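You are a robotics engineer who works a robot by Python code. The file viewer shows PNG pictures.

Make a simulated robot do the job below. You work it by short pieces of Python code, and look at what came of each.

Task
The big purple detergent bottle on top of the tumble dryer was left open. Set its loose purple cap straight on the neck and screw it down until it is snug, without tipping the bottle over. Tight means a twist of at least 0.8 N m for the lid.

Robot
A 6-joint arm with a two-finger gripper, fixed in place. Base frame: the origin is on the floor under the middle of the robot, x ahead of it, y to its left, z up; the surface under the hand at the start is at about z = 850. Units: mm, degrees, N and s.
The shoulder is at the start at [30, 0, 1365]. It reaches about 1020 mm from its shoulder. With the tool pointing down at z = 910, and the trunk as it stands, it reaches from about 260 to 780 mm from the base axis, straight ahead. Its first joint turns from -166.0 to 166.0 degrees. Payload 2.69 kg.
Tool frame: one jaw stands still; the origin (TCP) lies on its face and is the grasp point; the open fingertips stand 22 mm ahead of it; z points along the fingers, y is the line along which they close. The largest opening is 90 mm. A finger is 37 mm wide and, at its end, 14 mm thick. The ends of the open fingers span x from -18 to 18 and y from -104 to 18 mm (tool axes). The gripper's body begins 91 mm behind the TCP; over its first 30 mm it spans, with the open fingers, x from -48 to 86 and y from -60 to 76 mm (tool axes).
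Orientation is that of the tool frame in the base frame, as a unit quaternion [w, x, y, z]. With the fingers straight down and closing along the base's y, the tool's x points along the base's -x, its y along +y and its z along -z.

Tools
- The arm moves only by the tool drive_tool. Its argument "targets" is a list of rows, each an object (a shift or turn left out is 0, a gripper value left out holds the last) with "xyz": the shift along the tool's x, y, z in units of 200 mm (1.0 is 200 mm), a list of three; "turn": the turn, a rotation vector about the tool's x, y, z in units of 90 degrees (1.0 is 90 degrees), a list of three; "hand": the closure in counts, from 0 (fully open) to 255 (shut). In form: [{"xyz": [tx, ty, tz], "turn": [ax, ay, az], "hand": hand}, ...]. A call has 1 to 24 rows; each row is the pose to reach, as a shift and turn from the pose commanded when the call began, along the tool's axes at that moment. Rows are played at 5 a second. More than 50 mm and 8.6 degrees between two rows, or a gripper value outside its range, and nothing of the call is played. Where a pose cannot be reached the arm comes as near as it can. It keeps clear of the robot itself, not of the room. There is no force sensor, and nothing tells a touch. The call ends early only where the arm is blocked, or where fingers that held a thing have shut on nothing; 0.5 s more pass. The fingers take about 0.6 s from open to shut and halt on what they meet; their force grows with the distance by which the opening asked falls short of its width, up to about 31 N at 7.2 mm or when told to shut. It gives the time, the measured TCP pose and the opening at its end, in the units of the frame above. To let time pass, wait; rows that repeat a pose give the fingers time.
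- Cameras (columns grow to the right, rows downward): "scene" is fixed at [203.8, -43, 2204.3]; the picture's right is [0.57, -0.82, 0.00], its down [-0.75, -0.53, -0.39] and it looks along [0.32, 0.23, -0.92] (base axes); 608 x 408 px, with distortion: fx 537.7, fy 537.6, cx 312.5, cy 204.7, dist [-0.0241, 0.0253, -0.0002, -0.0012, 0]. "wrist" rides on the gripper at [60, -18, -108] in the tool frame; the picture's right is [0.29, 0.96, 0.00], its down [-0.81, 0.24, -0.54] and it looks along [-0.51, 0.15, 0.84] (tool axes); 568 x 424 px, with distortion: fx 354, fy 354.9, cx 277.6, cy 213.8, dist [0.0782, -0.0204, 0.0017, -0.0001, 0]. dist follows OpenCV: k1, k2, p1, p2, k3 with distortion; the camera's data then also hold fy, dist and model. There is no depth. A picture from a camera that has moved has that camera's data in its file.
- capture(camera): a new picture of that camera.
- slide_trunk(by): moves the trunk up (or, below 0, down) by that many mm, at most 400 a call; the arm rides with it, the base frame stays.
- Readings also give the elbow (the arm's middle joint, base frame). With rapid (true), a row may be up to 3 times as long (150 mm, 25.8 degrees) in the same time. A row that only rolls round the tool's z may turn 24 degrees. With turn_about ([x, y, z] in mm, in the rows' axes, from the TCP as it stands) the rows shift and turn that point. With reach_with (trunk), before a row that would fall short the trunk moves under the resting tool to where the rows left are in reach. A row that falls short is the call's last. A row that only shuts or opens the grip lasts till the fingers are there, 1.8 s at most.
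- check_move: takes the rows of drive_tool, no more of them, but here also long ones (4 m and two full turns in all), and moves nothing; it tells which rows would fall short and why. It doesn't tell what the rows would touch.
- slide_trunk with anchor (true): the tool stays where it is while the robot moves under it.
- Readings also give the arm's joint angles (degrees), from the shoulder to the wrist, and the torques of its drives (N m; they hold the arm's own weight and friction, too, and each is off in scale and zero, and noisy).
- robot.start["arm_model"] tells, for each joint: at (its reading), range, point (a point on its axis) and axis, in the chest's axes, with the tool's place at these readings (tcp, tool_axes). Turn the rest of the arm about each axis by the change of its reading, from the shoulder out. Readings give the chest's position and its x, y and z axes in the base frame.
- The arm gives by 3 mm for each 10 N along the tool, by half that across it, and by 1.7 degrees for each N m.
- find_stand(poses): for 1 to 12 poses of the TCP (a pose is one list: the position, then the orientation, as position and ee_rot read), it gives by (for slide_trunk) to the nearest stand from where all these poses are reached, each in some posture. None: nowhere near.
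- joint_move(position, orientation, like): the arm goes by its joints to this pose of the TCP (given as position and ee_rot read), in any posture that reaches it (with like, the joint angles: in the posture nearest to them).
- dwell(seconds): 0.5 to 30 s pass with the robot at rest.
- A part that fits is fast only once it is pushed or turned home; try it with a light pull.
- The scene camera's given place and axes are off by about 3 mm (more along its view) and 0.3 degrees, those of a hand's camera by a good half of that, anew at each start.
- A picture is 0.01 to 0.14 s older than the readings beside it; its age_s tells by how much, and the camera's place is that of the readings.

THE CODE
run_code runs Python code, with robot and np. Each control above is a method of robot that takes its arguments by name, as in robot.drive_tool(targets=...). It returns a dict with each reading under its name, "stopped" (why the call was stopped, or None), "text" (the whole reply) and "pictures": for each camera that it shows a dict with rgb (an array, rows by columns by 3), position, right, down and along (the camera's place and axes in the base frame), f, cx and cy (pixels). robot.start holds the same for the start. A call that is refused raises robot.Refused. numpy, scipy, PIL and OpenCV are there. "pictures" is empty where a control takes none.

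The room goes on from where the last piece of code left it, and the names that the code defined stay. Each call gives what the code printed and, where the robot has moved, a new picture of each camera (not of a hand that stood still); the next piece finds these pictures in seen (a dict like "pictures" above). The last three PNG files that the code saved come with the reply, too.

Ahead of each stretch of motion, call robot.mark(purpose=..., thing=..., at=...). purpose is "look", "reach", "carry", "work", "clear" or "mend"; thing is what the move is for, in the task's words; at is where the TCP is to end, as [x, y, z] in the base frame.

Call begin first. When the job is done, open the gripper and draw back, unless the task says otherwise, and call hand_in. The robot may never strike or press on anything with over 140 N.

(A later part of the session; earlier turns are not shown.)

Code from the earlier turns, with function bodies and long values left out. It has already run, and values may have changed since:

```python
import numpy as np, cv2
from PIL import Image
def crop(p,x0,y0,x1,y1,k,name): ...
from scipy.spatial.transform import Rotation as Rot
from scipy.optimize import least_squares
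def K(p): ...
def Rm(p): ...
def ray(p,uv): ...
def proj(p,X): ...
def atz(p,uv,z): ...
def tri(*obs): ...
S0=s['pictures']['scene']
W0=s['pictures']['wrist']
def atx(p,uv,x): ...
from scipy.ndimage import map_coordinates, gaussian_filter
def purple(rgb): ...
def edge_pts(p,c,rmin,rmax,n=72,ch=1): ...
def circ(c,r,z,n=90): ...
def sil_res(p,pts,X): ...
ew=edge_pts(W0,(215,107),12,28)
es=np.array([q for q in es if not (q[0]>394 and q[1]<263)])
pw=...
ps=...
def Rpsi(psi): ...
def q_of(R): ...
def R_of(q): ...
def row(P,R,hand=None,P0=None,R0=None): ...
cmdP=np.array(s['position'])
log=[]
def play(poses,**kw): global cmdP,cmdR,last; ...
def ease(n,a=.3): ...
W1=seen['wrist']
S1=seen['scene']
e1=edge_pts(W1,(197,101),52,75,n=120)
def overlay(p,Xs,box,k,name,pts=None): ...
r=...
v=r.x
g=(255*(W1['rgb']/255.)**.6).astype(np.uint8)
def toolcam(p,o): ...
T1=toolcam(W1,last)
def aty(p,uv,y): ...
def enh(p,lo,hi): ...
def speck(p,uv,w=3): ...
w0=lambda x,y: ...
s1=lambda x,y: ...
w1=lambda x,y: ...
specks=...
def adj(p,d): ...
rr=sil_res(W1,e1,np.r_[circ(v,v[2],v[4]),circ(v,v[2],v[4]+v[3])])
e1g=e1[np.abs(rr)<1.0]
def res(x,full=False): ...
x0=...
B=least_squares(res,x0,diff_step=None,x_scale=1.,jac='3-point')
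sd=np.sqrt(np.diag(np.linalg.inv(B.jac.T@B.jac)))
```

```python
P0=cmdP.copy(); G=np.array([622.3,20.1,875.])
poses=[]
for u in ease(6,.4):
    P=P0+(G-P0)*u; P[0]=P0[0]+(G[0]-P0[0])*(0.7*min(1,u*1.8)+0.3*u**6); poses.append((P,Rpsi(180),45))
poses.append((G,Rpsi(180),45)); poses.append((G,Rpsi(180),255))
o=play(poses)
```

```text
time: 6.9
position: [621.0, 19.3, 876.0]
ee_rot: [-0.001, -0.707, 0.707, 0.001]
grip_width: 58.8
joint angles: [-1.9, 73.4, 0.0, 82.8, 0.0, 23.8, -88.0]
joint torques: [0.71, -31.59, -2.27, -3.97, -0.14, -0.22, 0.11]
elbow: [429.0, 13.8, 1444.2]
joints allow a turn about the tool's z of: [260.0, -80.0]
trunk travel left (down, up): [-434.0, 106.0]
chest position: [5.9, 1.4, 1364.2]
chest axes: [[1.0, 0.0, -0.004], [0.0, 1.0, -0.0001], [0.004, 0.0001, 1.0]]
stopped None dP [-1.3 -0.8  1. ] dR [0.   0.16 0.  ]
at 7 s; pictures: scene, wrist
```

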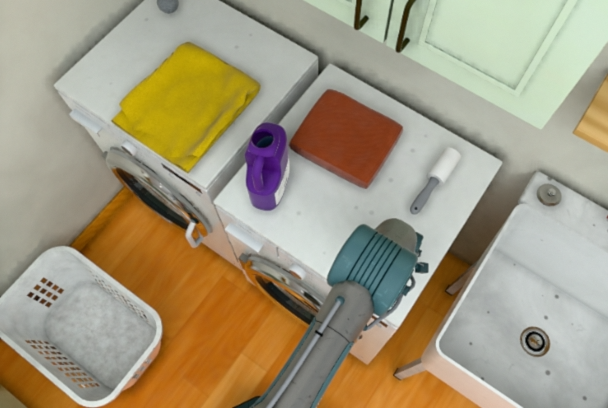

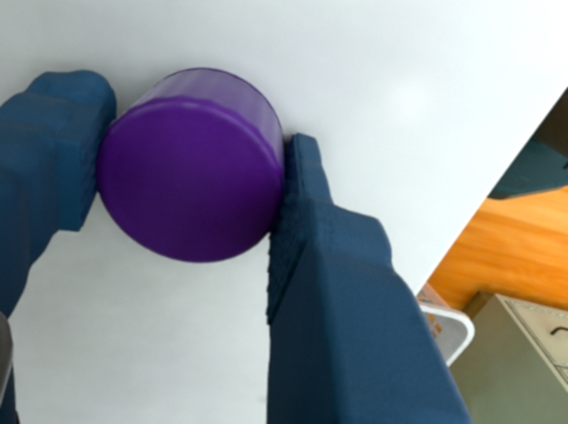

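```python
W2=seen['wrist'];o2=last
W2a=adj(W2,B.x[6:12]); cap=B.x[13:17]
def gam(p,g=.6):
    q=dict(p); q['rgb']=(255*(p['rgb']/255.)**g).astype(np.uint8); return q
overlay(gam(W2a),[(circ(cap,cap[2],850),(0,255,0)),(circ(cap,cap[2],850+cap[3]),(255,255,0))],(40,45,330,285),4,'a.png')
crop(gam(W2),40,45,330,285,4,'b.png')
```

```text
at 7 s; pictures: a.png, b.png
```

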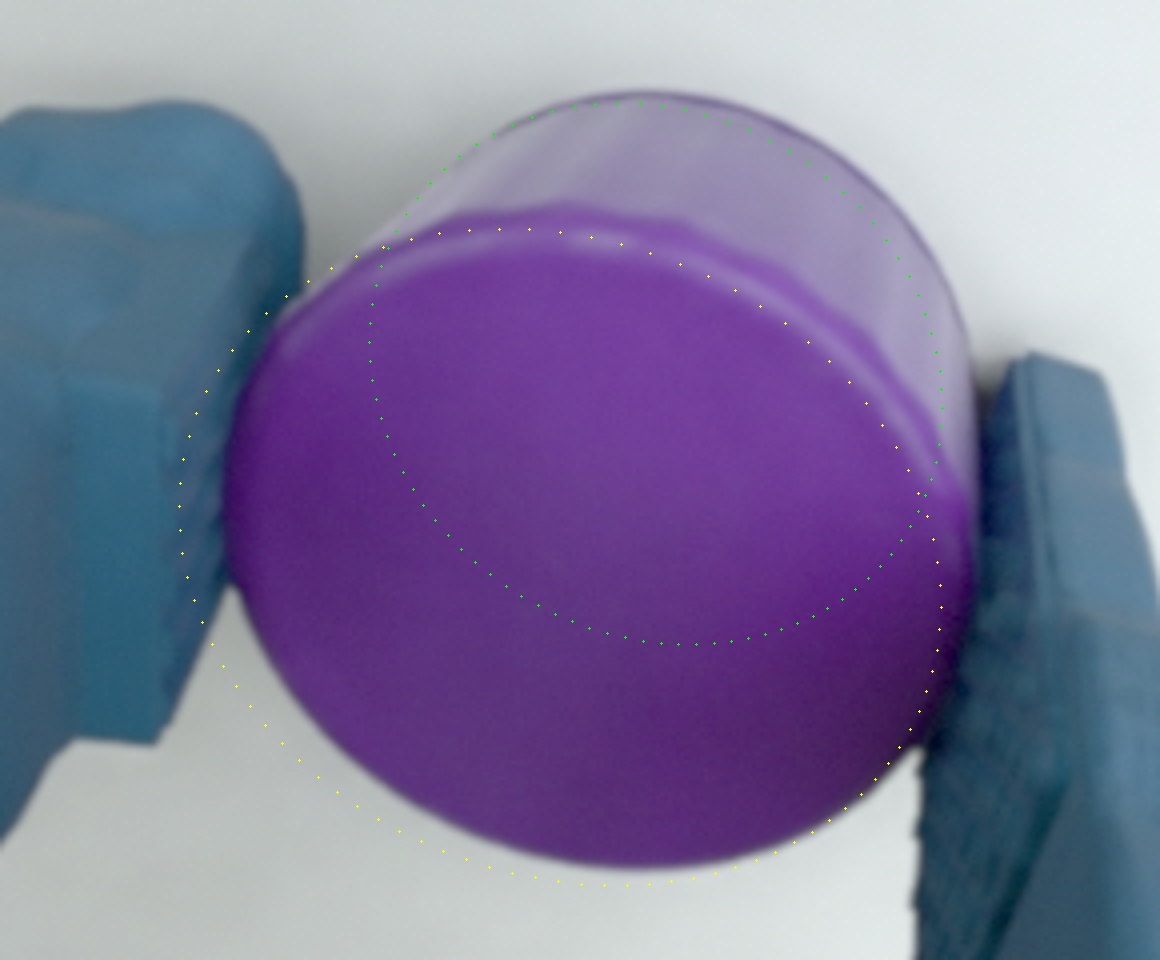

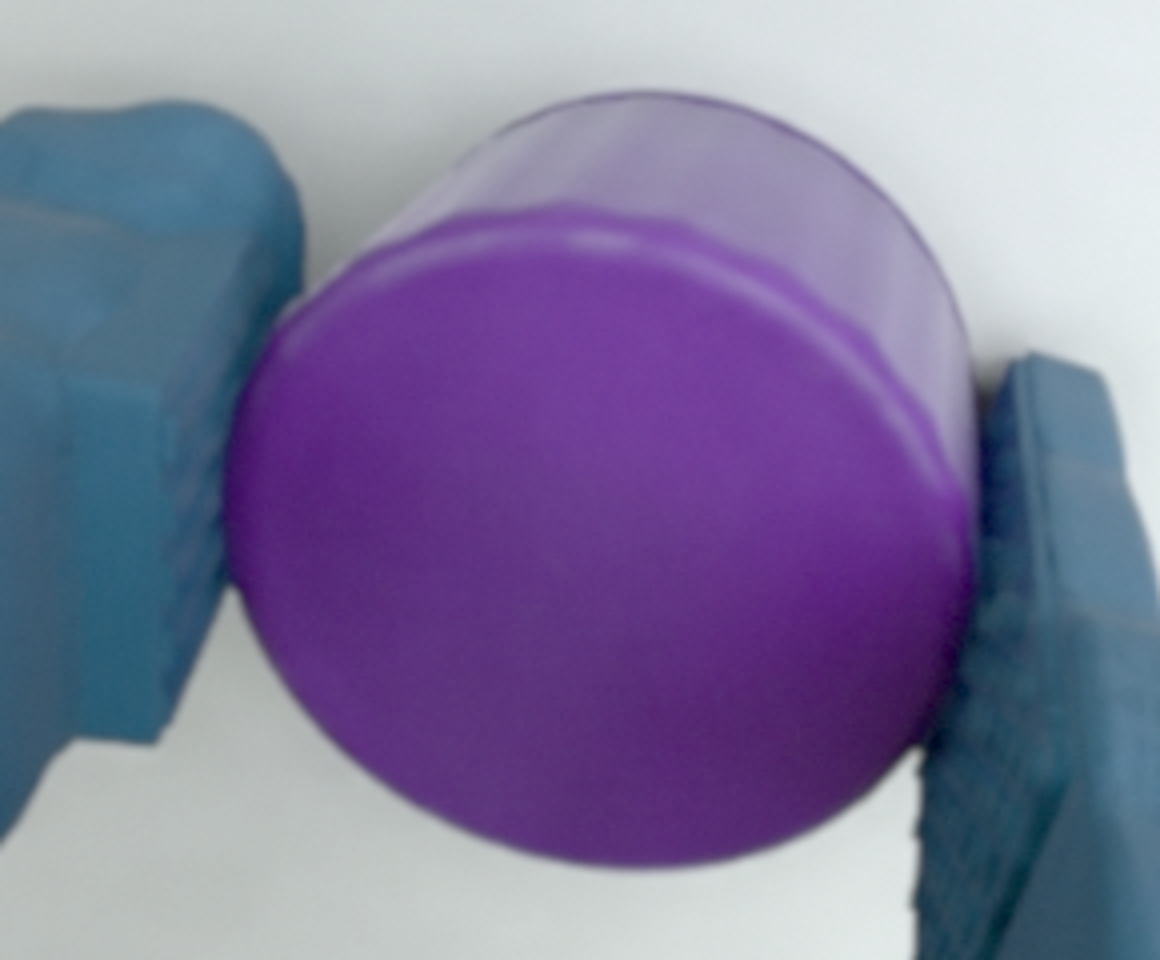

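```python
def refine(p,pts,c,w=3,ch=1,mode='grad'):
    g=p['rgb'][:,:,ch].astype(float) if isinstance(ch,int) else ch; out=[]
    for q in pts:
        q=np.array(q,float); n=(q-c)/np.linalg.norm(q-c); r=np.arange(-w,w,.1); pr=map_coordinates(g,[q[1]+r*n[1],q[0]+r*n[0]],order=3,mode='nearest')
        pr=gaussian_filter(pr,3); i={'grad':np.argmax(np.gradient(pr)),'neg':np.argmin(np.gradient(pr)),'min':np.argmin(pr)}[mode]; out.append(q+r[i]*n)
    return np.array(out)
cv=lambda L:np.array(L)/4+[40-.5,45-.5]
bot2=refine(W2,cv([(500,132),(550,105),(600,93),(650,90),(700,95),(750,110),(800,132),(850,165),(900,210),(935,260),(960,315)]),np.array([205,135.]),2)
top2=refine(W2,cv([(255,630),(290,695),(340,750),(400,795),(470,835),(550,860),(640,870),(720,865),(800,838),(860,800),(895,765)]),np.array([190,180.]),3)
top2b=cv([(225,500),(238,410),(275,335),(330,280),(455,213),(570,205),(685,222),(785,268),(870,335),(960,490),(975,570),(955,670)])
T2=toolcam(W2a,o2)
f=lambda v:np.r_[sil_res(T2,bot2,circ(v,v[2],26)),sil_res(T2,top2,circ(v,v[3],v[4])),.5*sil_res(T2,top2b,circ(v,v[2],v[5]))]
r=least_squares(f,[0,-27,27,26,-15,-12]);print(r.x,r.fun)
for nm,e,z in(('bot',bot2,26),('top',np.r_[top2,top2b],-13)):
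    r2=least_squares(lambda v:sil_res(T2,e,circ(v,v[2],z)),[0,-27,27]);print(nm,r2.x,np.std(r2.fun))
capfit=r.x
N=B.x[17:20].copy()
def camat(P,R):
    q=dict(T2); q['position']=P+R@T2['position']
    for k in('right','down','along'): q[k]=R@T2[k]
    return q
for P,psi in [([645,280,1175],215),([650,290,1175],220),([660,300,1175],225),([670,300,1175],235),(N+Rpsi(288)[:,1]*26+[0,0,70],288)]:
    u=proj(camat(np.array(P,float),Rpsi(psi)),circ(N,25,N[2]));print(P,psi,u.min(0),u.max(0))
```

```text
[  1.84 -26.56  27.75  26.78 -13.52 -10.84] [ 1.01  0.54  0.2   0.07 -0.28 -0.27 -0.54 -0.28  0.21  0.48  0.67 -0.02
 -0.04 -0.01 -0.09  0.03 -0.03  0.05  0.2  -0.07 -0.06  0.06  0.07 -0.25
 -0.41 -0.76 -0.03 -0.4   0.05 -0.02 -0.03 -0.46 -0.17 -0.47]
bot [  0.68 -26.67  28.81] 0.10556997573554343
top [  2.47 -26.37  27.44] 0.9920535962929782
[645, 280, 1175] 215 [ 40.69 206.9 ] [127.53 271.72]
[650, 290, 1175] 220 [ 42.44 188.88] [131.65 257.53]
[660, 300, 1175] 225 [ 54.14 179.33] [143.83 249.98]
[670, 300, 1175] 235 [ 38.98 163.47] [131.98 237.85]
[ 668.46  394.14 1170.97] 288 [174.19  59.16] [275.65 160.78]
at 7 s; pictures: none, as the robot has not moved
```

```python
for P,psi in [([635,235,1175],195),([640,240,1175],200),([645,240,1175],205),([650,235,1175],210),([645,220,1175],205),([645,215,1165],205)]:
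    u=proj(camat(np.array(P,float),Rpsi(psi)),circ(N,25,N[2]));print(P,psi,u.min(0),u.max(0))
```

```text
[635, 235, 1175] 195 [ 75.68 292.81] [148.62 340.85]
[640, 240, 1175] 200 [ 63.03 280.03] [138.4  330.41]
[645, 240, 1175] 205 [ 48.17 271.18] [125.65 323.28]
[650, 235, 1175] 210 [ 29.31 265.8 ] [108.74 319.06]
[645, 220, 1175] 205 [ 35.48 288.23] [111.4  337.35]
[645, 215, 1165] 205 [ 23.44 303.55] [101.99 352.53]
at 7 s; pictures: none, as the robot has not moved
```

```python
robot.mark(purpose='carry',thing='purple cap onto the bottle neck',at=[669,394,1110])
P0=cmdP.copy();P1=np.array([652,247,1172.]);Pc=np.array([P0[0],P0[1],1172.])
poses=[((1-u)**2*P0+2*u*(1-u)*Pc+u*u*P1,Rpsi(180+20*u*u),255) for u in ease(14,.3)]
o=play(poses);W3=seen['wrist'] if not o['pictures'] else o['pictures']['wrist'];o3=o
```

```text
time: 10.8
position: [650.2, 246.3, 1172.7]
ee_rot: [0.001, 0.818, -0.576, -0.001]
grip_width: 58.8
joint angles: [-21.7, 49.5, 0.0, 76.0, -0.1, 54.4, -88.0]
joint torques: [1.26, -30.67, -2.23, -7.81, -0.02, -0.05, 0.05]
elbow: [339.7, 125.0, 1599.5]
joints allow a turn about the tool's z of: [260.0, -80.0]
trunk travel left (down, up): [-434.0, 106.0]
chest position: [4.4, 2.0, 1364.8]
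chest axes: [[1.0, 0.0, -0.0037], [0.0, 1.0, -0.0013], [0.0037, 0.0013, 1.0]]
stopped None dP [-1.8 -0.7  0.7] dR [-0.03  0.16 -0.3 ]
at 11 s; pictures: scene, wrist
```

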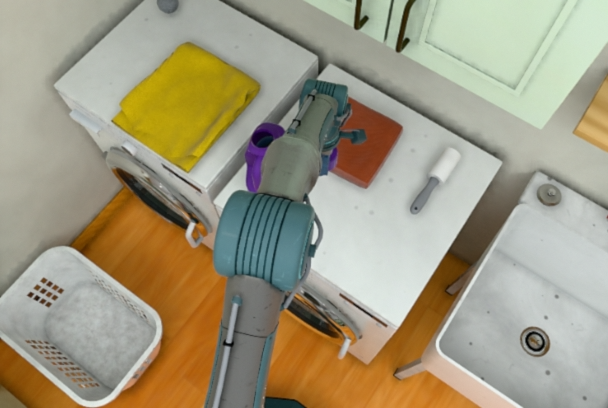

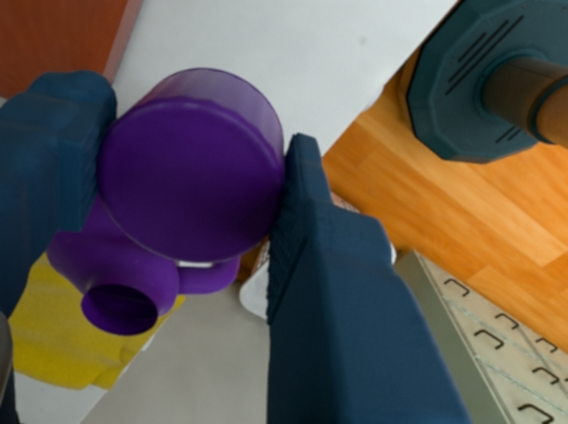

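```python
W3=seen['wrist'];S3=seen['scene'];W3a=adj(W3,B.x[6:12])
overlay(gam(W3a),[(circ(N,25.1,N[2]),(0,255,0))],(35,215,255,355),5,'a.png')
crop(gam(W3,.5),65,255,190,350,9,'b.png')
```

```text
at 11 s; pictures: a.png, b.png
```

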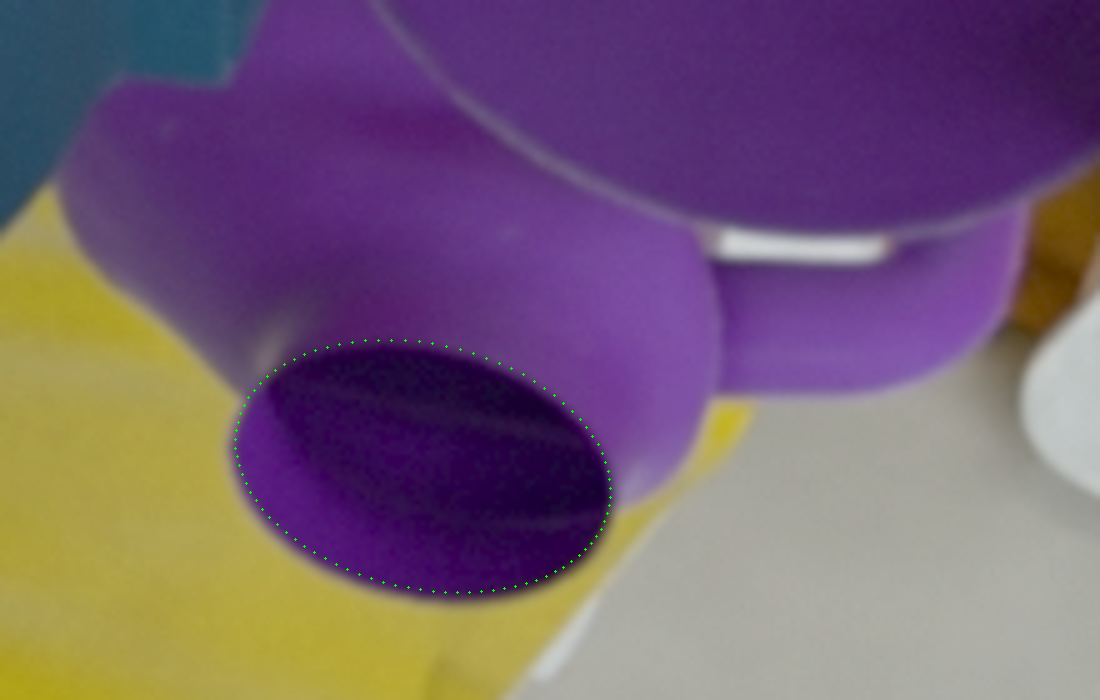

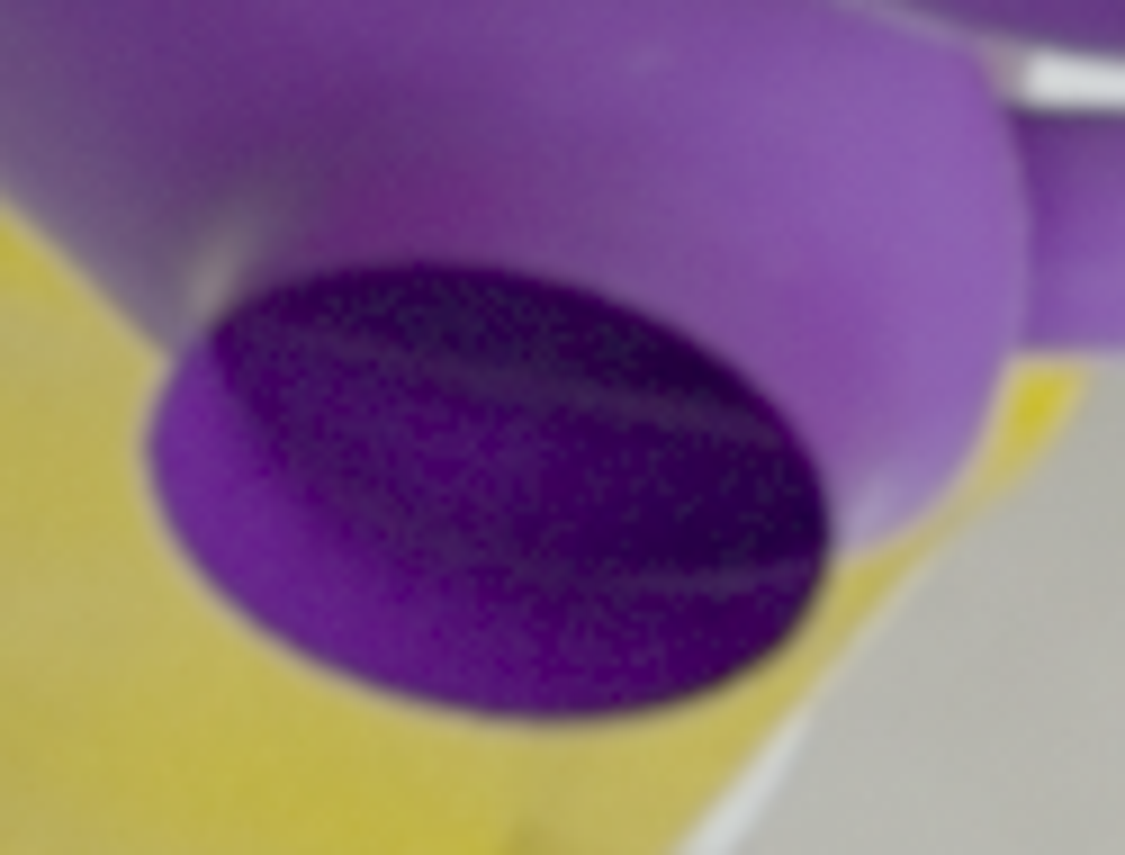

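```python
u=proj(W3a,circ(N,25.1,N[2],36))+[-.5,1.5]
e3=refine(W3,u,u.mean(0),3,ch=W3['rgb'][:,:,:2].astype(float).sum(2))
extra=[(W3,e3,2.0)]
def res2(x):
    nk=x[17:21]
    return np.concatenate([res(x)]+[sil_res(adj(p,x[6:12]),e,circ(nk,nk[3],nk[2]))/sg for p,e,sg in extra])
B=least_squares(res2,B.x,jac='3-point'); sd=np.sqrt(np.diag(np.linalg.inv(B.jac.T@B.jac)))
print(B.x[:21]);print(sd[:21]); N=B.x[17:20].copy()
assert np.linalg.norm(N-[660.4,418.9,1101])<5
ct=np.array([1.0,-26.6,0])
R1=Rpsi(288); P0=cmdP.copy(); P1=N-R1@ct+[0,0,66]-R1[:,0]*16+[1.5,.8,0]
poses=[]
for u in ease(15,.27):
    R=Rpsi(200+88*u); c=(P0+Rpsi(200)@ct)*(1-u)+(P1+R1@ct)*u; poses.append((c-R@ct,R,255))
ck=robot.check_move(targets=[row(*p) for p in poses])['text'];print(ck)
if 'every row' in ck: o4=play(poses)
```

```text
[   0.22    0.24    2.04    0.03   -0.12   -0.03    0.06    1.48    2.16
    0.1    -0.04   -0.01  849.65  649.72   19.21   27.65   39.09  659.89
  418.21 1102.51   25.34]
[1.8  1.8  2.69 0.08 0.08 0.12 0.72 0.88 1.29 0.09 0.09 0.1  1.64 0.52
 0.51 0.3  1.37 0.64 1.22 1.81 0.25]
every row is in reach
time: 14.3
position: [652.7, 388.3, 1169.9]
ee_rot: [0.002, 0.987, 0.159, -0.001]
grip_width: 58.8
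joint angles: [-32.0, 60.2, 0.0, 54.6, -0.2, 65.0, -166.1]
joint torques: [1.24, -33.53, -1.85, -9.23, -0.08, -0.12, 0.02]
elbow: [343.4, 195.0, 1533.2]
joints allow a turn about the tool's z of: [330.0, 0.0]
trunk travel left (down, up): [-434.0, 106.0]
chest position: [6.5, 2.6, 1364.4]
chest axes: [[1.0, 0.0, -0.0037], [0.0, 1.0, -0.0021], [0.0037, 0.0021, 1.0]]
stopped None dP [-0.74 -0.16  1.39] dR [-0.24  0.08  0.3 ]
at 14 s; pictures: scene, wrist
```

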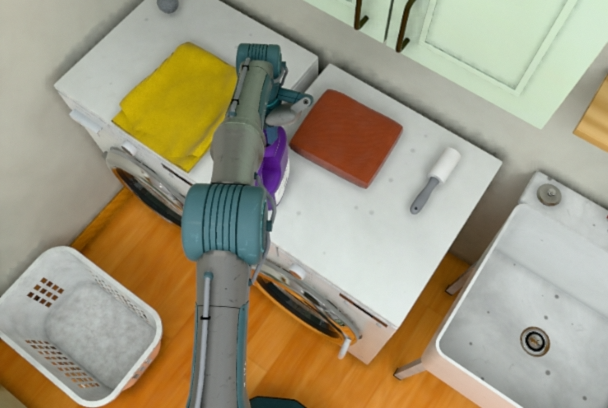

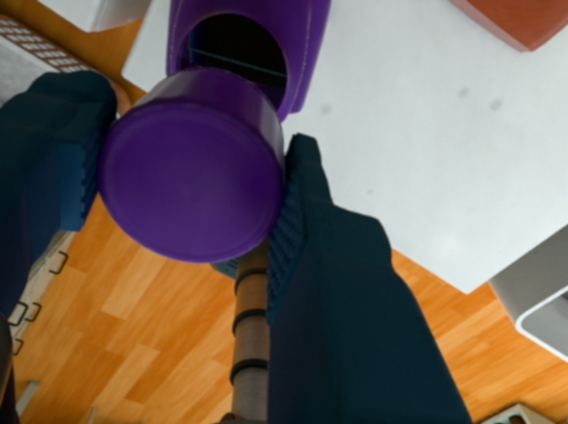

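```python
W4=seen['wrist'];S4=seen['scene'];W4a=adj(W4,B.x[6:12])
u=proj(W4a,circ(N,25.3,N[2],60)); c=u.mean(0)
T2=toolcam(adj(W2,B.x[6:12]),o2)
keep=sil_res(T2,u,np.r_[circ([.7,-26.7],28.8,26),circ([2,-26.5],27.5,-13)])>6
e4=refine(W4,u[keep],c,6,ch=W4['rgb'].astype(float).sum(2))
overlay(gam(W4a,.5),[(circ(N,25.3,N[2]),(0,255,0))],(150,0,340,150),6,'a.png',e4)
sp4=[]
for i in range(7):
    X=np.r_[B.x[21+2*i:23+2*i],B.x[12]]; uv=proj(W4a,X)[0]
    if 5<uv[0]<560 and 5<uv[1]<400:
        m=speck(W4,uv,8); print(i,uv,m); sp4.append((i,m))
for z in(1100,1102.5,1105):
    r2=least_squares(lambda v:sil_res(W4a,e4,circ(v,v[2],z)),[660,418,25]);print(z,r2.x,np.std(r2.fun))
```

```text
0 [325.69 108.89] [325.19 109.44]
1 [463.25  92.91] [463.3   91.96]
2 [369.26 192.  ] [369.21 191.55]
3 [495.75 105.41] [496.8  103.66]
1100 [661.32 419.25  25.54] 0.6599385017897758
1102.5 [661.91 419.31  25.17] 0.6599385016902299
1105 [662.51 419.38  24.81] 0.6599385017263903
at 14 s; pictures: a.png
```

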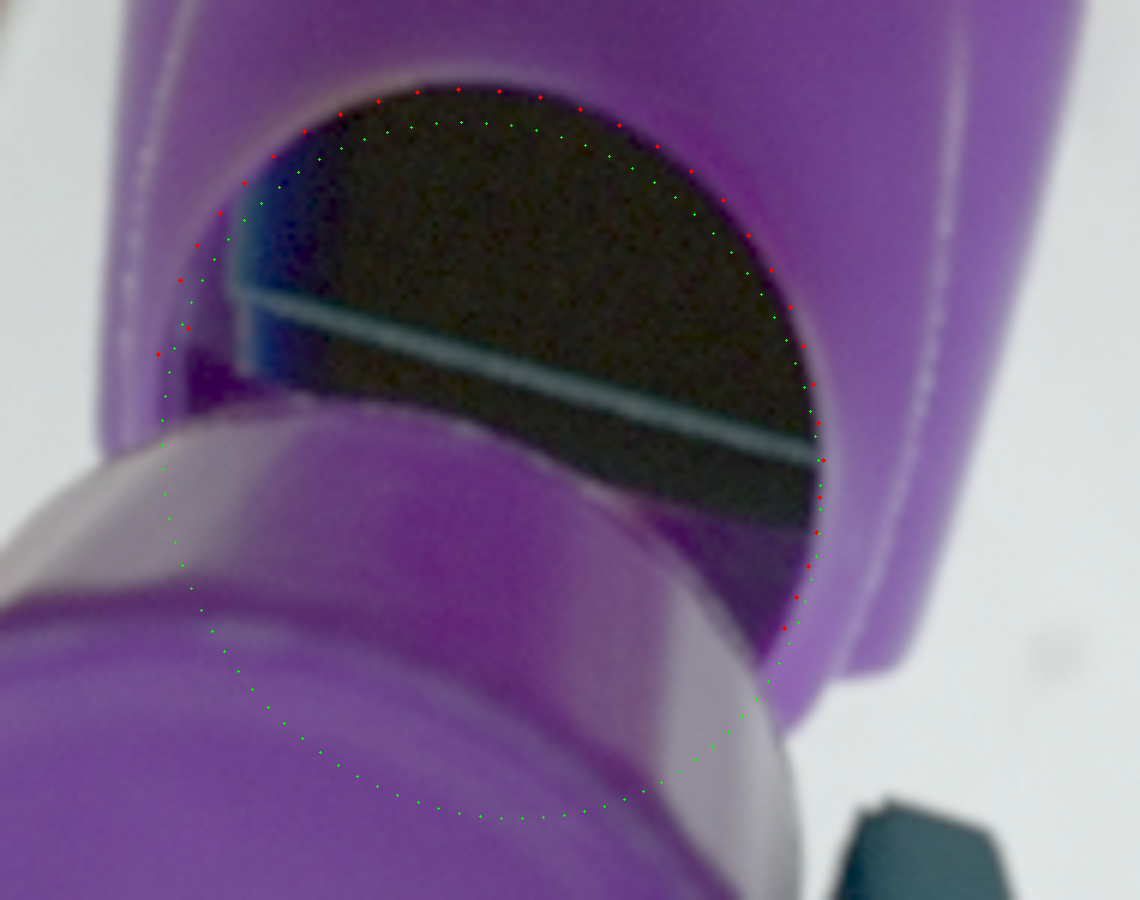

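```python
u=proj(W4a,circ([661.9,419.3],25.1,1102.5,60)); c=u.mean(0)
e4=refine(W4,u[keep],c,2.5,ch=W4['rgb'].astype(float).sum(2))
extra=[(W3,e3,2.0),(W4,e4,2.0)]
def res3(x):
    return np.concatenate([res2(x)]+[(proj(adj(W4,x[6:12]),np.r_[x[21+2*i:23+2*i],x[12]])[0]-m)/.7 for i,m in sp4])
B=least_squares(res3,B.x,jac='3-point'); sd=np.sqrt(np.diag(np.linalg.inv(B.jac.T@B.jac)))
print(B.x[:21]);print(sd[:21]); N=B.x[17:20].copy(); DW=B.x[6:12]; DS=B.x[:6]
W4a=adj(W4,DW)
r2=least_squares(lambda v:sil_res(W4a,e4,circ(v,v[2],N[2])),[660,418,25]);print('w4 only',r2.x,np.std(r2.fun))
T2=toolcam(adj(W2,DW),o2);T4=toolcam(W4a,o4);print(T2['position'],T4['position'],T2['along'],T4['along'])
for nm,e,z in(('bot',bot2,26),('top',top2,-13),('top',top2,-15),('topb',top2b,-11),('topb',top2b,-13)):
    r2=least_squares(lambda v:sil_res(T2,e,circ(v,v[2],z)),[0,-27,27]);print(nm,z,r2.x,np.std(r2.fun))
print([ (np.array(o['position'])-P).round(1) for P,R,o in log])
```

```text
[   0.04   -0.1     1.05    0.03   -0.11    0.02   -1.12    1.44    2.5
    0.13   -0.16   -0.03  849.42  650.34   19.54   27.57   39.42  660.72
  419.88 1101.19   25.57]
[1.78 1.79 2.48 0.08 0.07 0.11 0.46 0.84 1.27 0.07 0.06 0.07 1.44 0.41
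 0.41 0.28 1.33 0.36 0.44 1.42 0.18]
w4 only [661.18 419.98  25.33] 0.3464718803753484
[  58.53  -17.83 -106.12] [  58.26  -18.43 -105.78] [-0.52  0.16  0.84] [-0.51  0.16  0.84]
bot 26 [  0.31 -27.33  28.74] 0.10657351874075893
top -13 [  1.18 -27.3   26.81] 0.07897352563323573
top -15 [  2.41 -27.1   26.23] 0.07897352562207545
topb -11 [  1.69 -27.29  27.43] 0.4621374389736969
topb -13 [  2.88 -27.09  26.85] 0.4621374388662138
[array([-1. , -1.2,  1. ]), array([-1.3, -0.8,  1. ]), array([-1.8, -0.7,  0.7]), array([-0.7, -0.2,  1.4])]
at 14 s; pictures: none, as the robot has not moved
```

```python
N=np.array([661.0,420.0,1101.2]); ct=np.array([0.5,-27.4,0]); off=np.array([-0.9,-0.4,1.2])
def tcp(psi,z,n=None): 
    n=N if n is None else n; P=n-Rpsi(psi)@ct; P[2]=z; return P-off
P0=cmdP.copy(); Pe=tcp(288,1122.5)
poses=[]
for a,z in [(.15,1165),(.5,1158),(.85,1149),(1,1140),(1,1133),(1,1128),(1,1124.5),(1,1122.5)]:
    P=P0+(Pe-P0)*a; P[2]=z-off[2]; poses.append((P,Rpsi(288),255))
o5=play(poses)
def capc(o): return np.array(o['position'])+R_of(o['ee_rot'])@(ct+[0,0,20])
print(capc(o5))
```

```text
time: 16.2
position: [667.9, 393.1, 1155.8]
ee_rot: [-0.011, 0.987, 0.161, 0.015]
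grip_width: 59.3
joint angles: [-31.5, 65.4, 0.0, 47.1, 0.7, 65.6, -167.2]
joint torques: [1.4, 6.86, -2.03, 8.05, -0.5, -2.28, 0.25]
elbow: [356.5, 198.6, 1499.3]
joints allow a turn about the tool's z of: [330.0, 0.0]
trunk travel left (down, up): [-434.0, 106.0]
chest position: [-3.2, -2.1, 1365.4]
chest axes: [[1.0, 0.0, 0.0034], [0.0, 1.0, 0.0021], [-0.0034, -0.0021, 1.0]]
stopped None dP [-1.99 -1.09 34.5 ] dR [ 1.51 -1.5   0.53]
[ 660.18  419.76 1136.29]
at 16 s; pictures: scene, wrist
```

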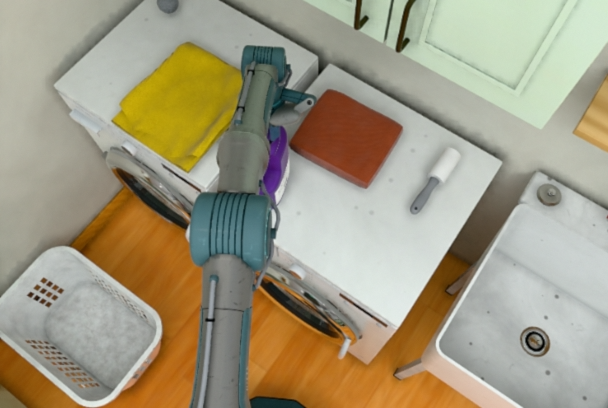

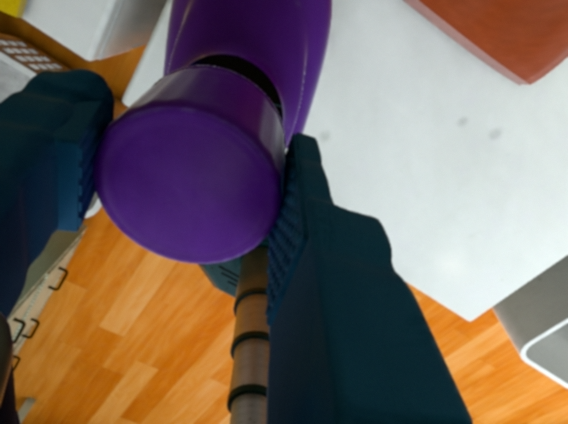

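```python
W5=seen['wrist'];S5=seen['scene'];W5a=adj(W5,DW)
overlay(gam(W5a,.5),[(circ(N,25.3,N[2]),(0,255,0)),(circ(N,25.3,1129),(255,255,0))],(130,0,350,170),5,'a.png')
crop(gam(W5,.45),130,0,350,170,5,'b.png')
im=np.concatenate([p['rgb'][70:230,225:330] for p in (S1,S4,S5)],1); crop(im,0,0,315,160,5,'c.png')
for i in range(7):
    X=np.r_[B.x[21+2*i:23+2*i],B.x[12]]; uv=proj(W5a,X)[0]
    if 5<uv[0]<560 and 5<uv[1]<400: print(i,uv,speck(W5,uv,8))
```

```text
0 [324.19 134.56] [324.14 136.71]
1 [462.03 120.39] [462.08 121.29]
2 [368.47 216.31] [366.22 220.16]
3 [495.44 132.47] [492.79 135.27]
at 16 s; pictures: a.png, b.png, c.png
```

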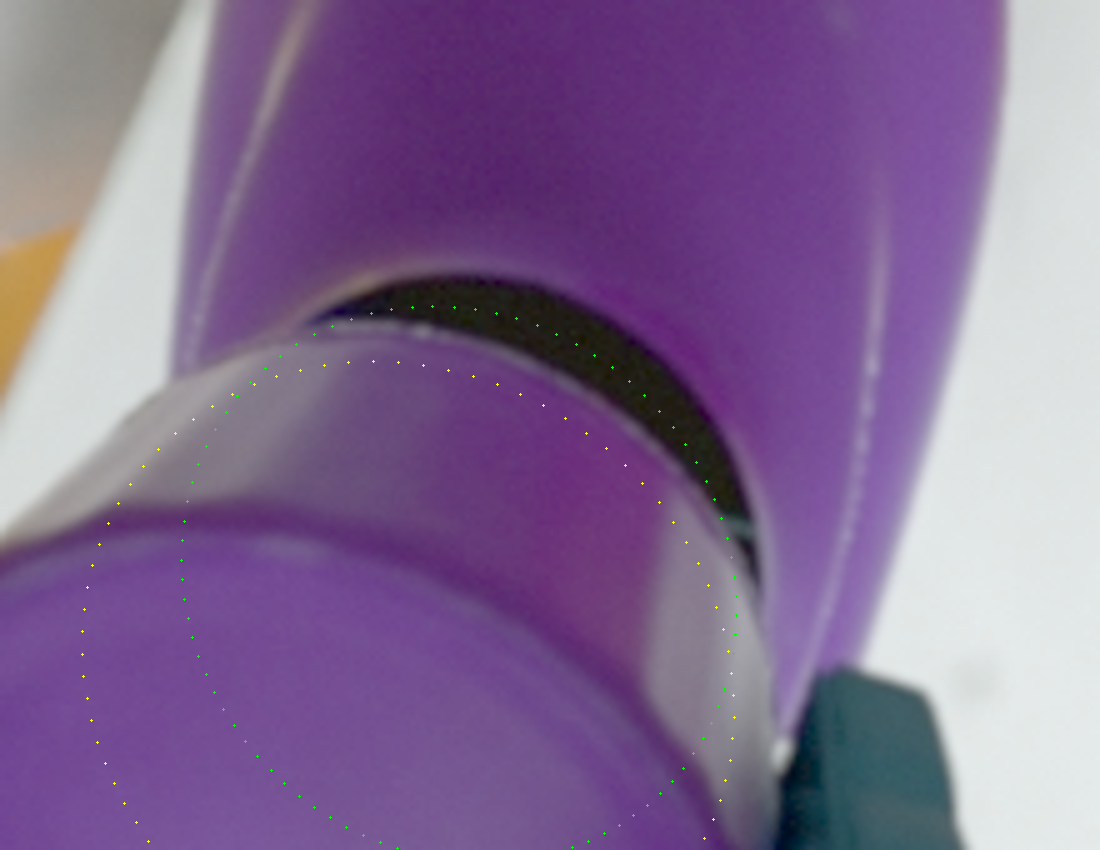

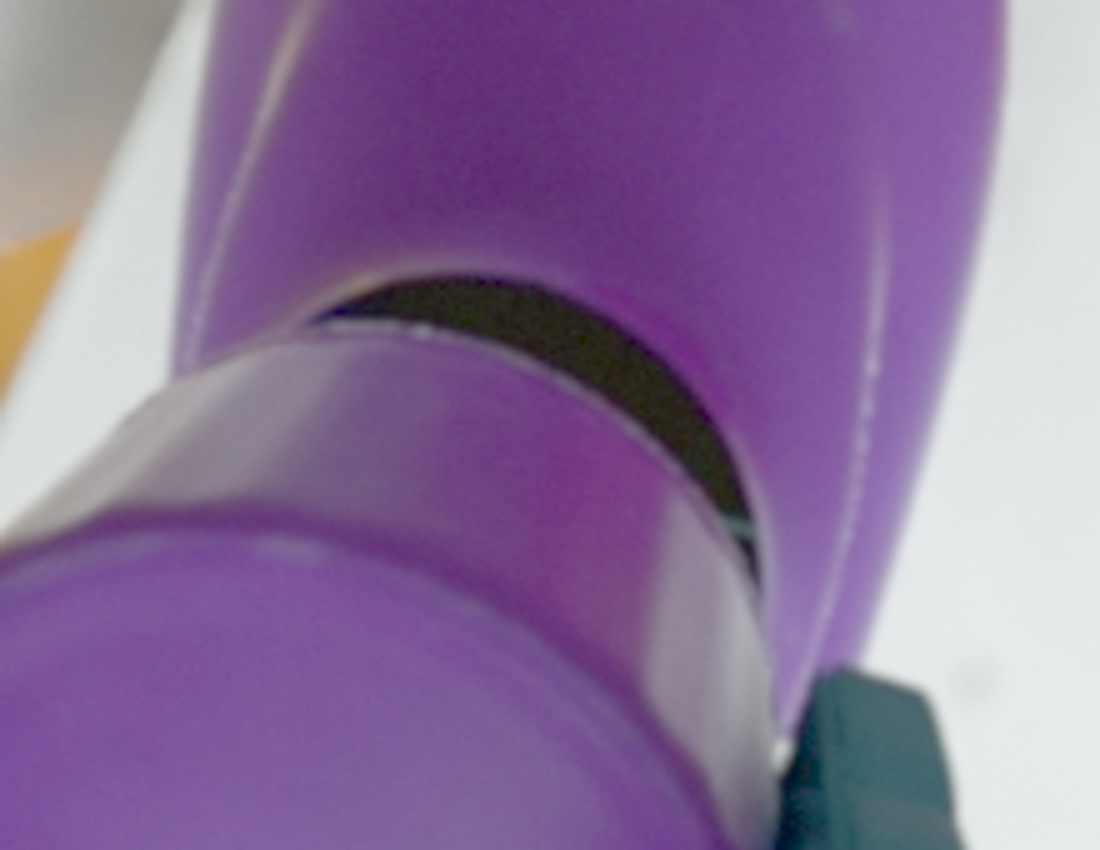

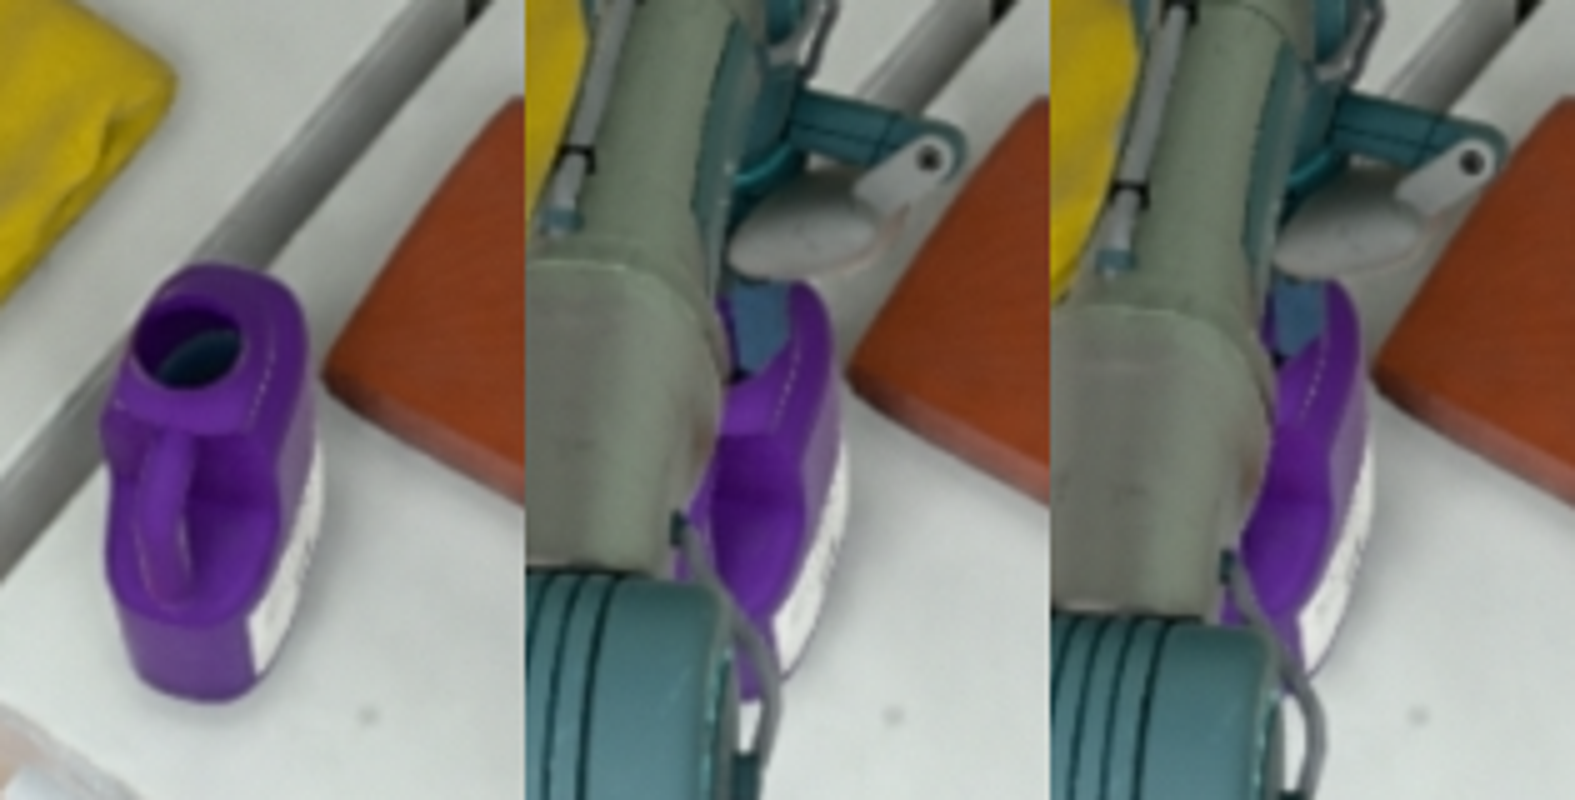

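```python
cv5=lambda L:np.array(L)/5+[130-.5,-.5]
g5=W5['rgb'].astype(float).sum(2)
e5=refine(W5,cv5([(335,307),(365,292),(400,280),(440,273),(480,273),(520,280),(560,295),(600,315),(640,345),(675,380),(705,420),(730,465),(745,505)]),np.array([225,120.]),2,ch=g5)
b5=refine(W5,cv5([(350,321),(390,320),(430,324),(470,333),(510,347),(550,367),(590,390),(630,420),(670,458),(700,495)]),np.array([205,140.]),2,ch=g5,mode='neg')
r2=least_squares(lambda v:sil_res(W5a,e5,circ(v,25.33,N[2])),[660,418]);print('rim',r2.x,np.std(r2.fun))
r2=least_squares(lambda v:sil_res(W5a,e5,circ(v,25.33,v[2])),[660,418,1100]);print('rim free z',r2.x,np.std(r2.fun))
T5=toolcam(W5a,o5)
for z in (24,25,26):
    r2=least_squares(lambda v:sil_res(T5,b5,circ(v,28.74,z)),[0,-27]);print('cap bottom',z,r2.x,np.std(r2.fun),np.array(o5['position'])+R_of(o5['ee_rot'])@np.r_[r2.x,z])
W3a=adj(W3,DW)
overlay(gam(W3a,.8),[(circ(N,25.3,N[2],30),(0,255,0)),(circ(N,25.3,1130,30),(255,0,0))],(20,240,220,400),5,'a.png')
crop(enh(W3,0,0),20,240,220,400,5,'b.png')
d=np.stack([gam(W4,.5)['rgb'].mean(2),gam(W5,.5)['rgb'].mean(2),gam(W5,.5)['rgb'].mean(2)],2).astype(np.uint8);crop(d,0,0,400,300,3,'c.png')
```

```text
rim [664.3  419.62] 0.181347578610386
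rim free z [ 664.12  419.64 1099.89] 0.16694047100725676
cap bottom 24 [  1.08 -27.03] 0.19840755032373722 [ 660.95  419.7  1132.31]
cap bottom 25 [  0.87 -27.06] 0.21840978459544177 [ 660.77  419.69 1131.3 ]
cap bottom 26 [  0.67 -27.1 ] 0.24319276168299828 [ 660.59  419.69 1130.3 ]
at 16 s; pictures: a.png, b.png, c.png
```

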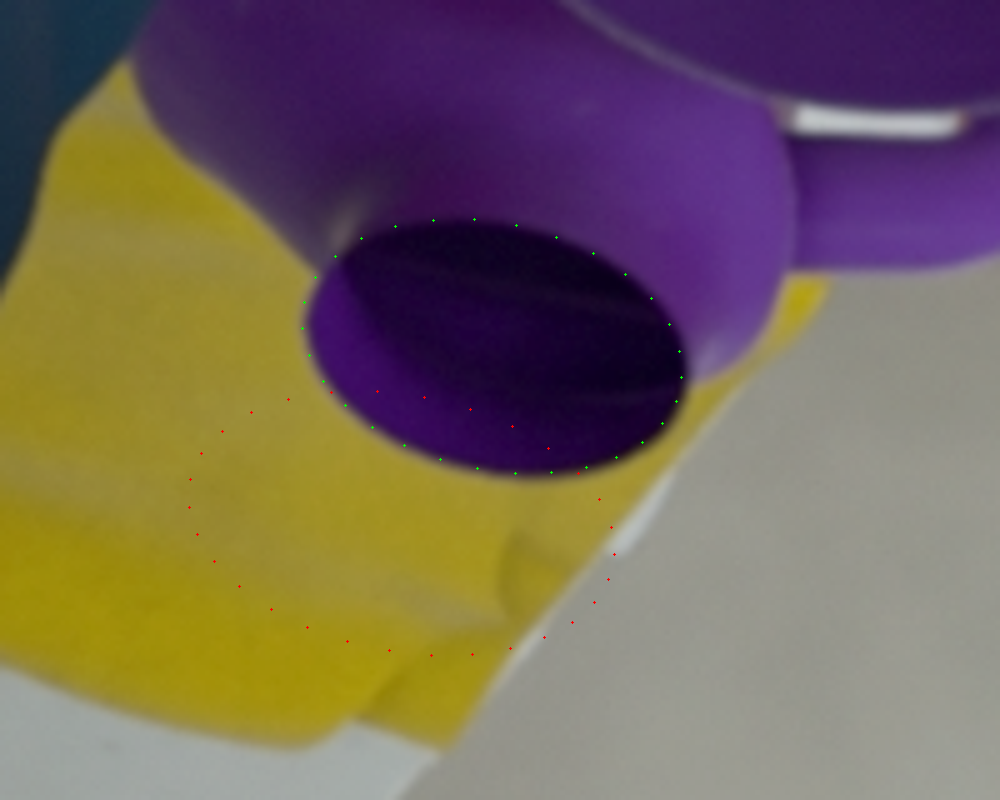

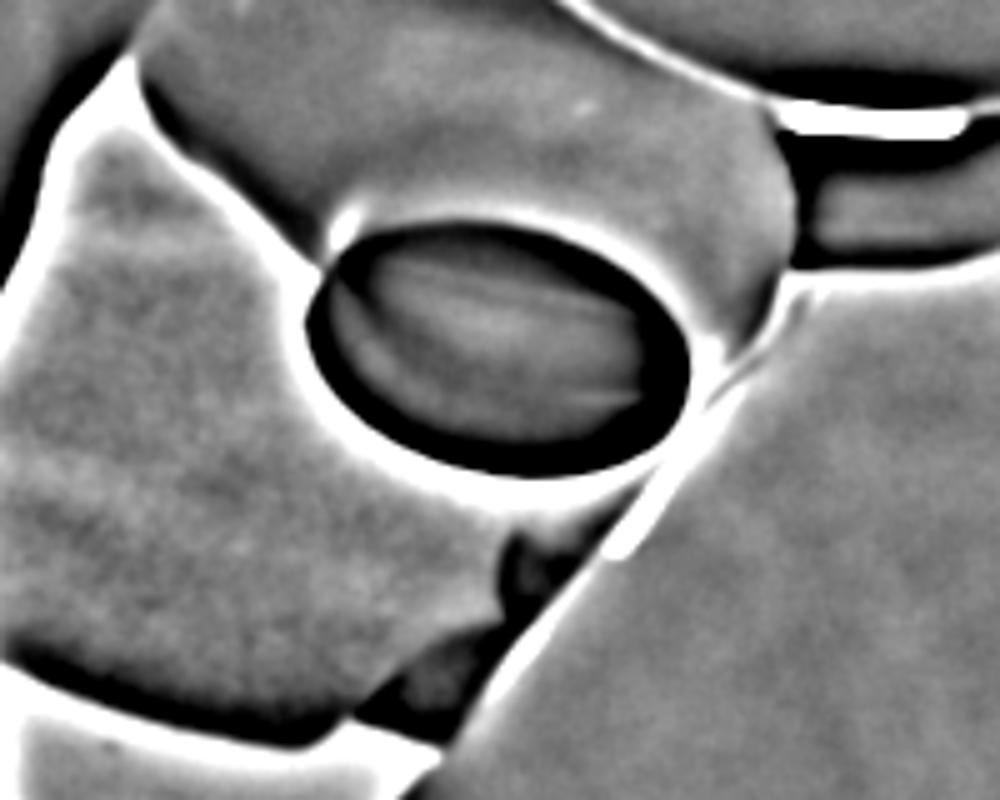

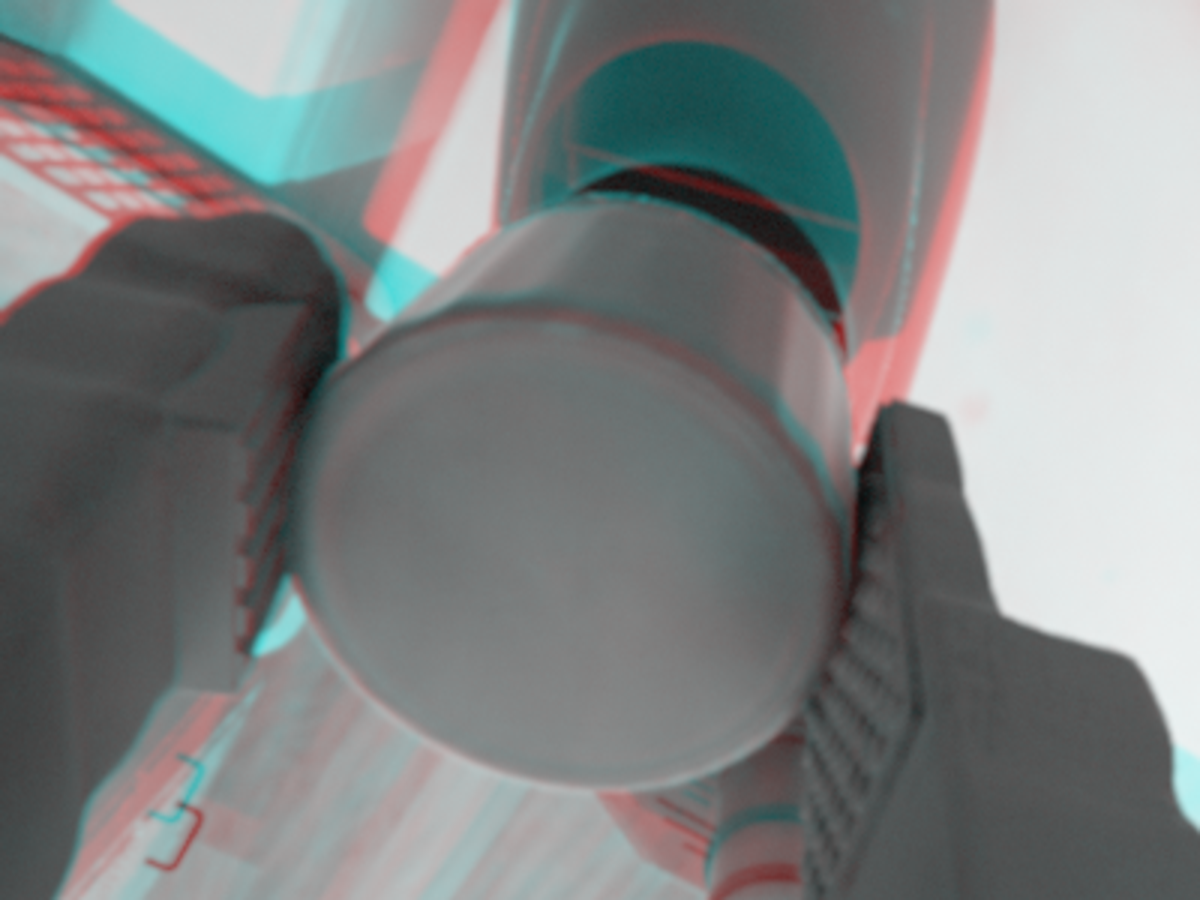

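```python
def shift(pa,pb,box):
    x0,y0,x1,y1=box; a=gaussian_filter(pa['rgb'][:,:,1].astype(float),.8); b=gaussian_filter(pb['rgb'][:,:,1].astype(float),.8)
    U,V=np.meshgrid(np.arange(x0,x1),np.arange(y0,y1))
    return least_squares(lambda d:(map_coordinates(b,[V+d[1],U+d[0]],order=3)*d[2]+d[3]-a[V,U]).ravel(),[0.1,0.1,1,0]).x
for box in[(276,120,294,140),(277,140,296,200),(318,84,350,100)]: print(box,shift(S1,S4,box),shift(S1,S5,box))
robot.mark(purpose='mend',thing='purple cap, caught off-centre on the neck',at=[669,394,1162])
poses=[(tcp(288,z),Rpsi(288),255) for z in (1128,1138,1148,1156,1160,1162)]
o6=play(poses);print(capc(o6))
```

```text
(276, 120, 294, 140) [ 0.56  0.84  1.21 -8.77] [  1.12  -0.09   1.3  -17.99]
(277, 140, 296, 200) [-0.02 -0.12  0.93  2.11] [ 0.03 -0.27  0.93  3.97]
(318, 84, 350, 100) [-0.22  0.02  1.08  0.04] [-0.25 -0.01  1.08  0.18]
time: 17.9
position: [669.7, 394.2, 1162.1]
ee_rot: [0.001, 0.988, 0.157, 0.001]
grip_width: 59.1
joint angles: [-31.7, 64.2, 0.0, 47.6, -0.1, 68.0, -166.3]
joint torques: [0.62, -35.25, -2.49, -8.86, 0.01, -0.16, 0.1]
elbow: [355.0, 203.2, 1505.6]
joints allow a turn about the tool's z of: [330.0, 0.0]
trunk travel left (down, up): [-434.0, 106.0]
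chest position: [5.1, 2.3, 1365.9]
chest axes: [[1.0, 0.0, -0.0039], [0.0, 1.0, -0.0021], [0.0039, 0.0021, 1.0]]
stopped None dP [-0.19  0.01  1.3 ] dR [-0.1  -0.13  0.06]
[ 661.73  420.37 1142.04]
at 18 s; pictures: scene, wrist
```

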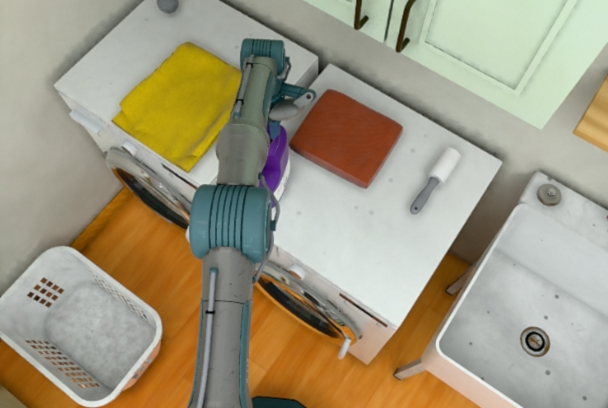

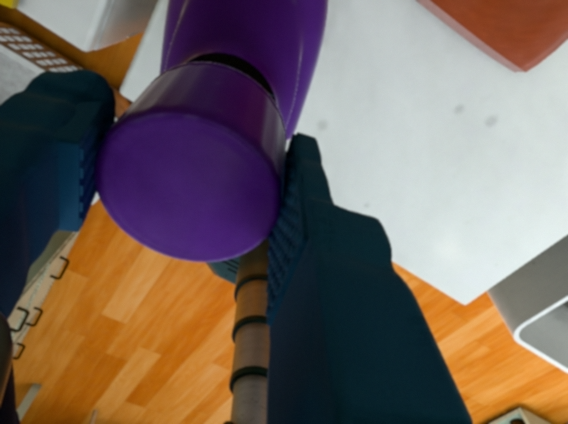

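```python
W6=seen['wrist'];S6=seen['scene'];W6a=adj(W6,DW);T6=toolcam(W6a,o6)
def avgcap(cam,n=6):
    ps_=[robot.capture(camera=cam)['pictures'][cam] for _ in range(n)]
    q=dict(ps_[-1]); q['rgb']=np.mean([p['rgb'].astype(float) for p in ps_],0).round().astype(np.uint8); return q
W6=avgcap('wrist');W6a=adj(W6,DW);T6=toolcam(W6a,o6)
Tq=dict(T2);Tq['rgb']=W6['rgb']
overlay(gam(Tq,.45),[(circ([.31,-27.33],28.74,26),(0,255,0)),(circ([1.18,-27.3],26.81,-13),(255,255,0))],(80,35,320,275),5,'a.png',proj(W6a,circ(N,25.33,N[2])))
crop(gam(W6,.45),80,35,320,275,5,'b.png');crop(gam(W4,.45),80,35,320,275,5,'c.png')
```

```text
at 18 s; pictures: a.png, b.png, c.png
```

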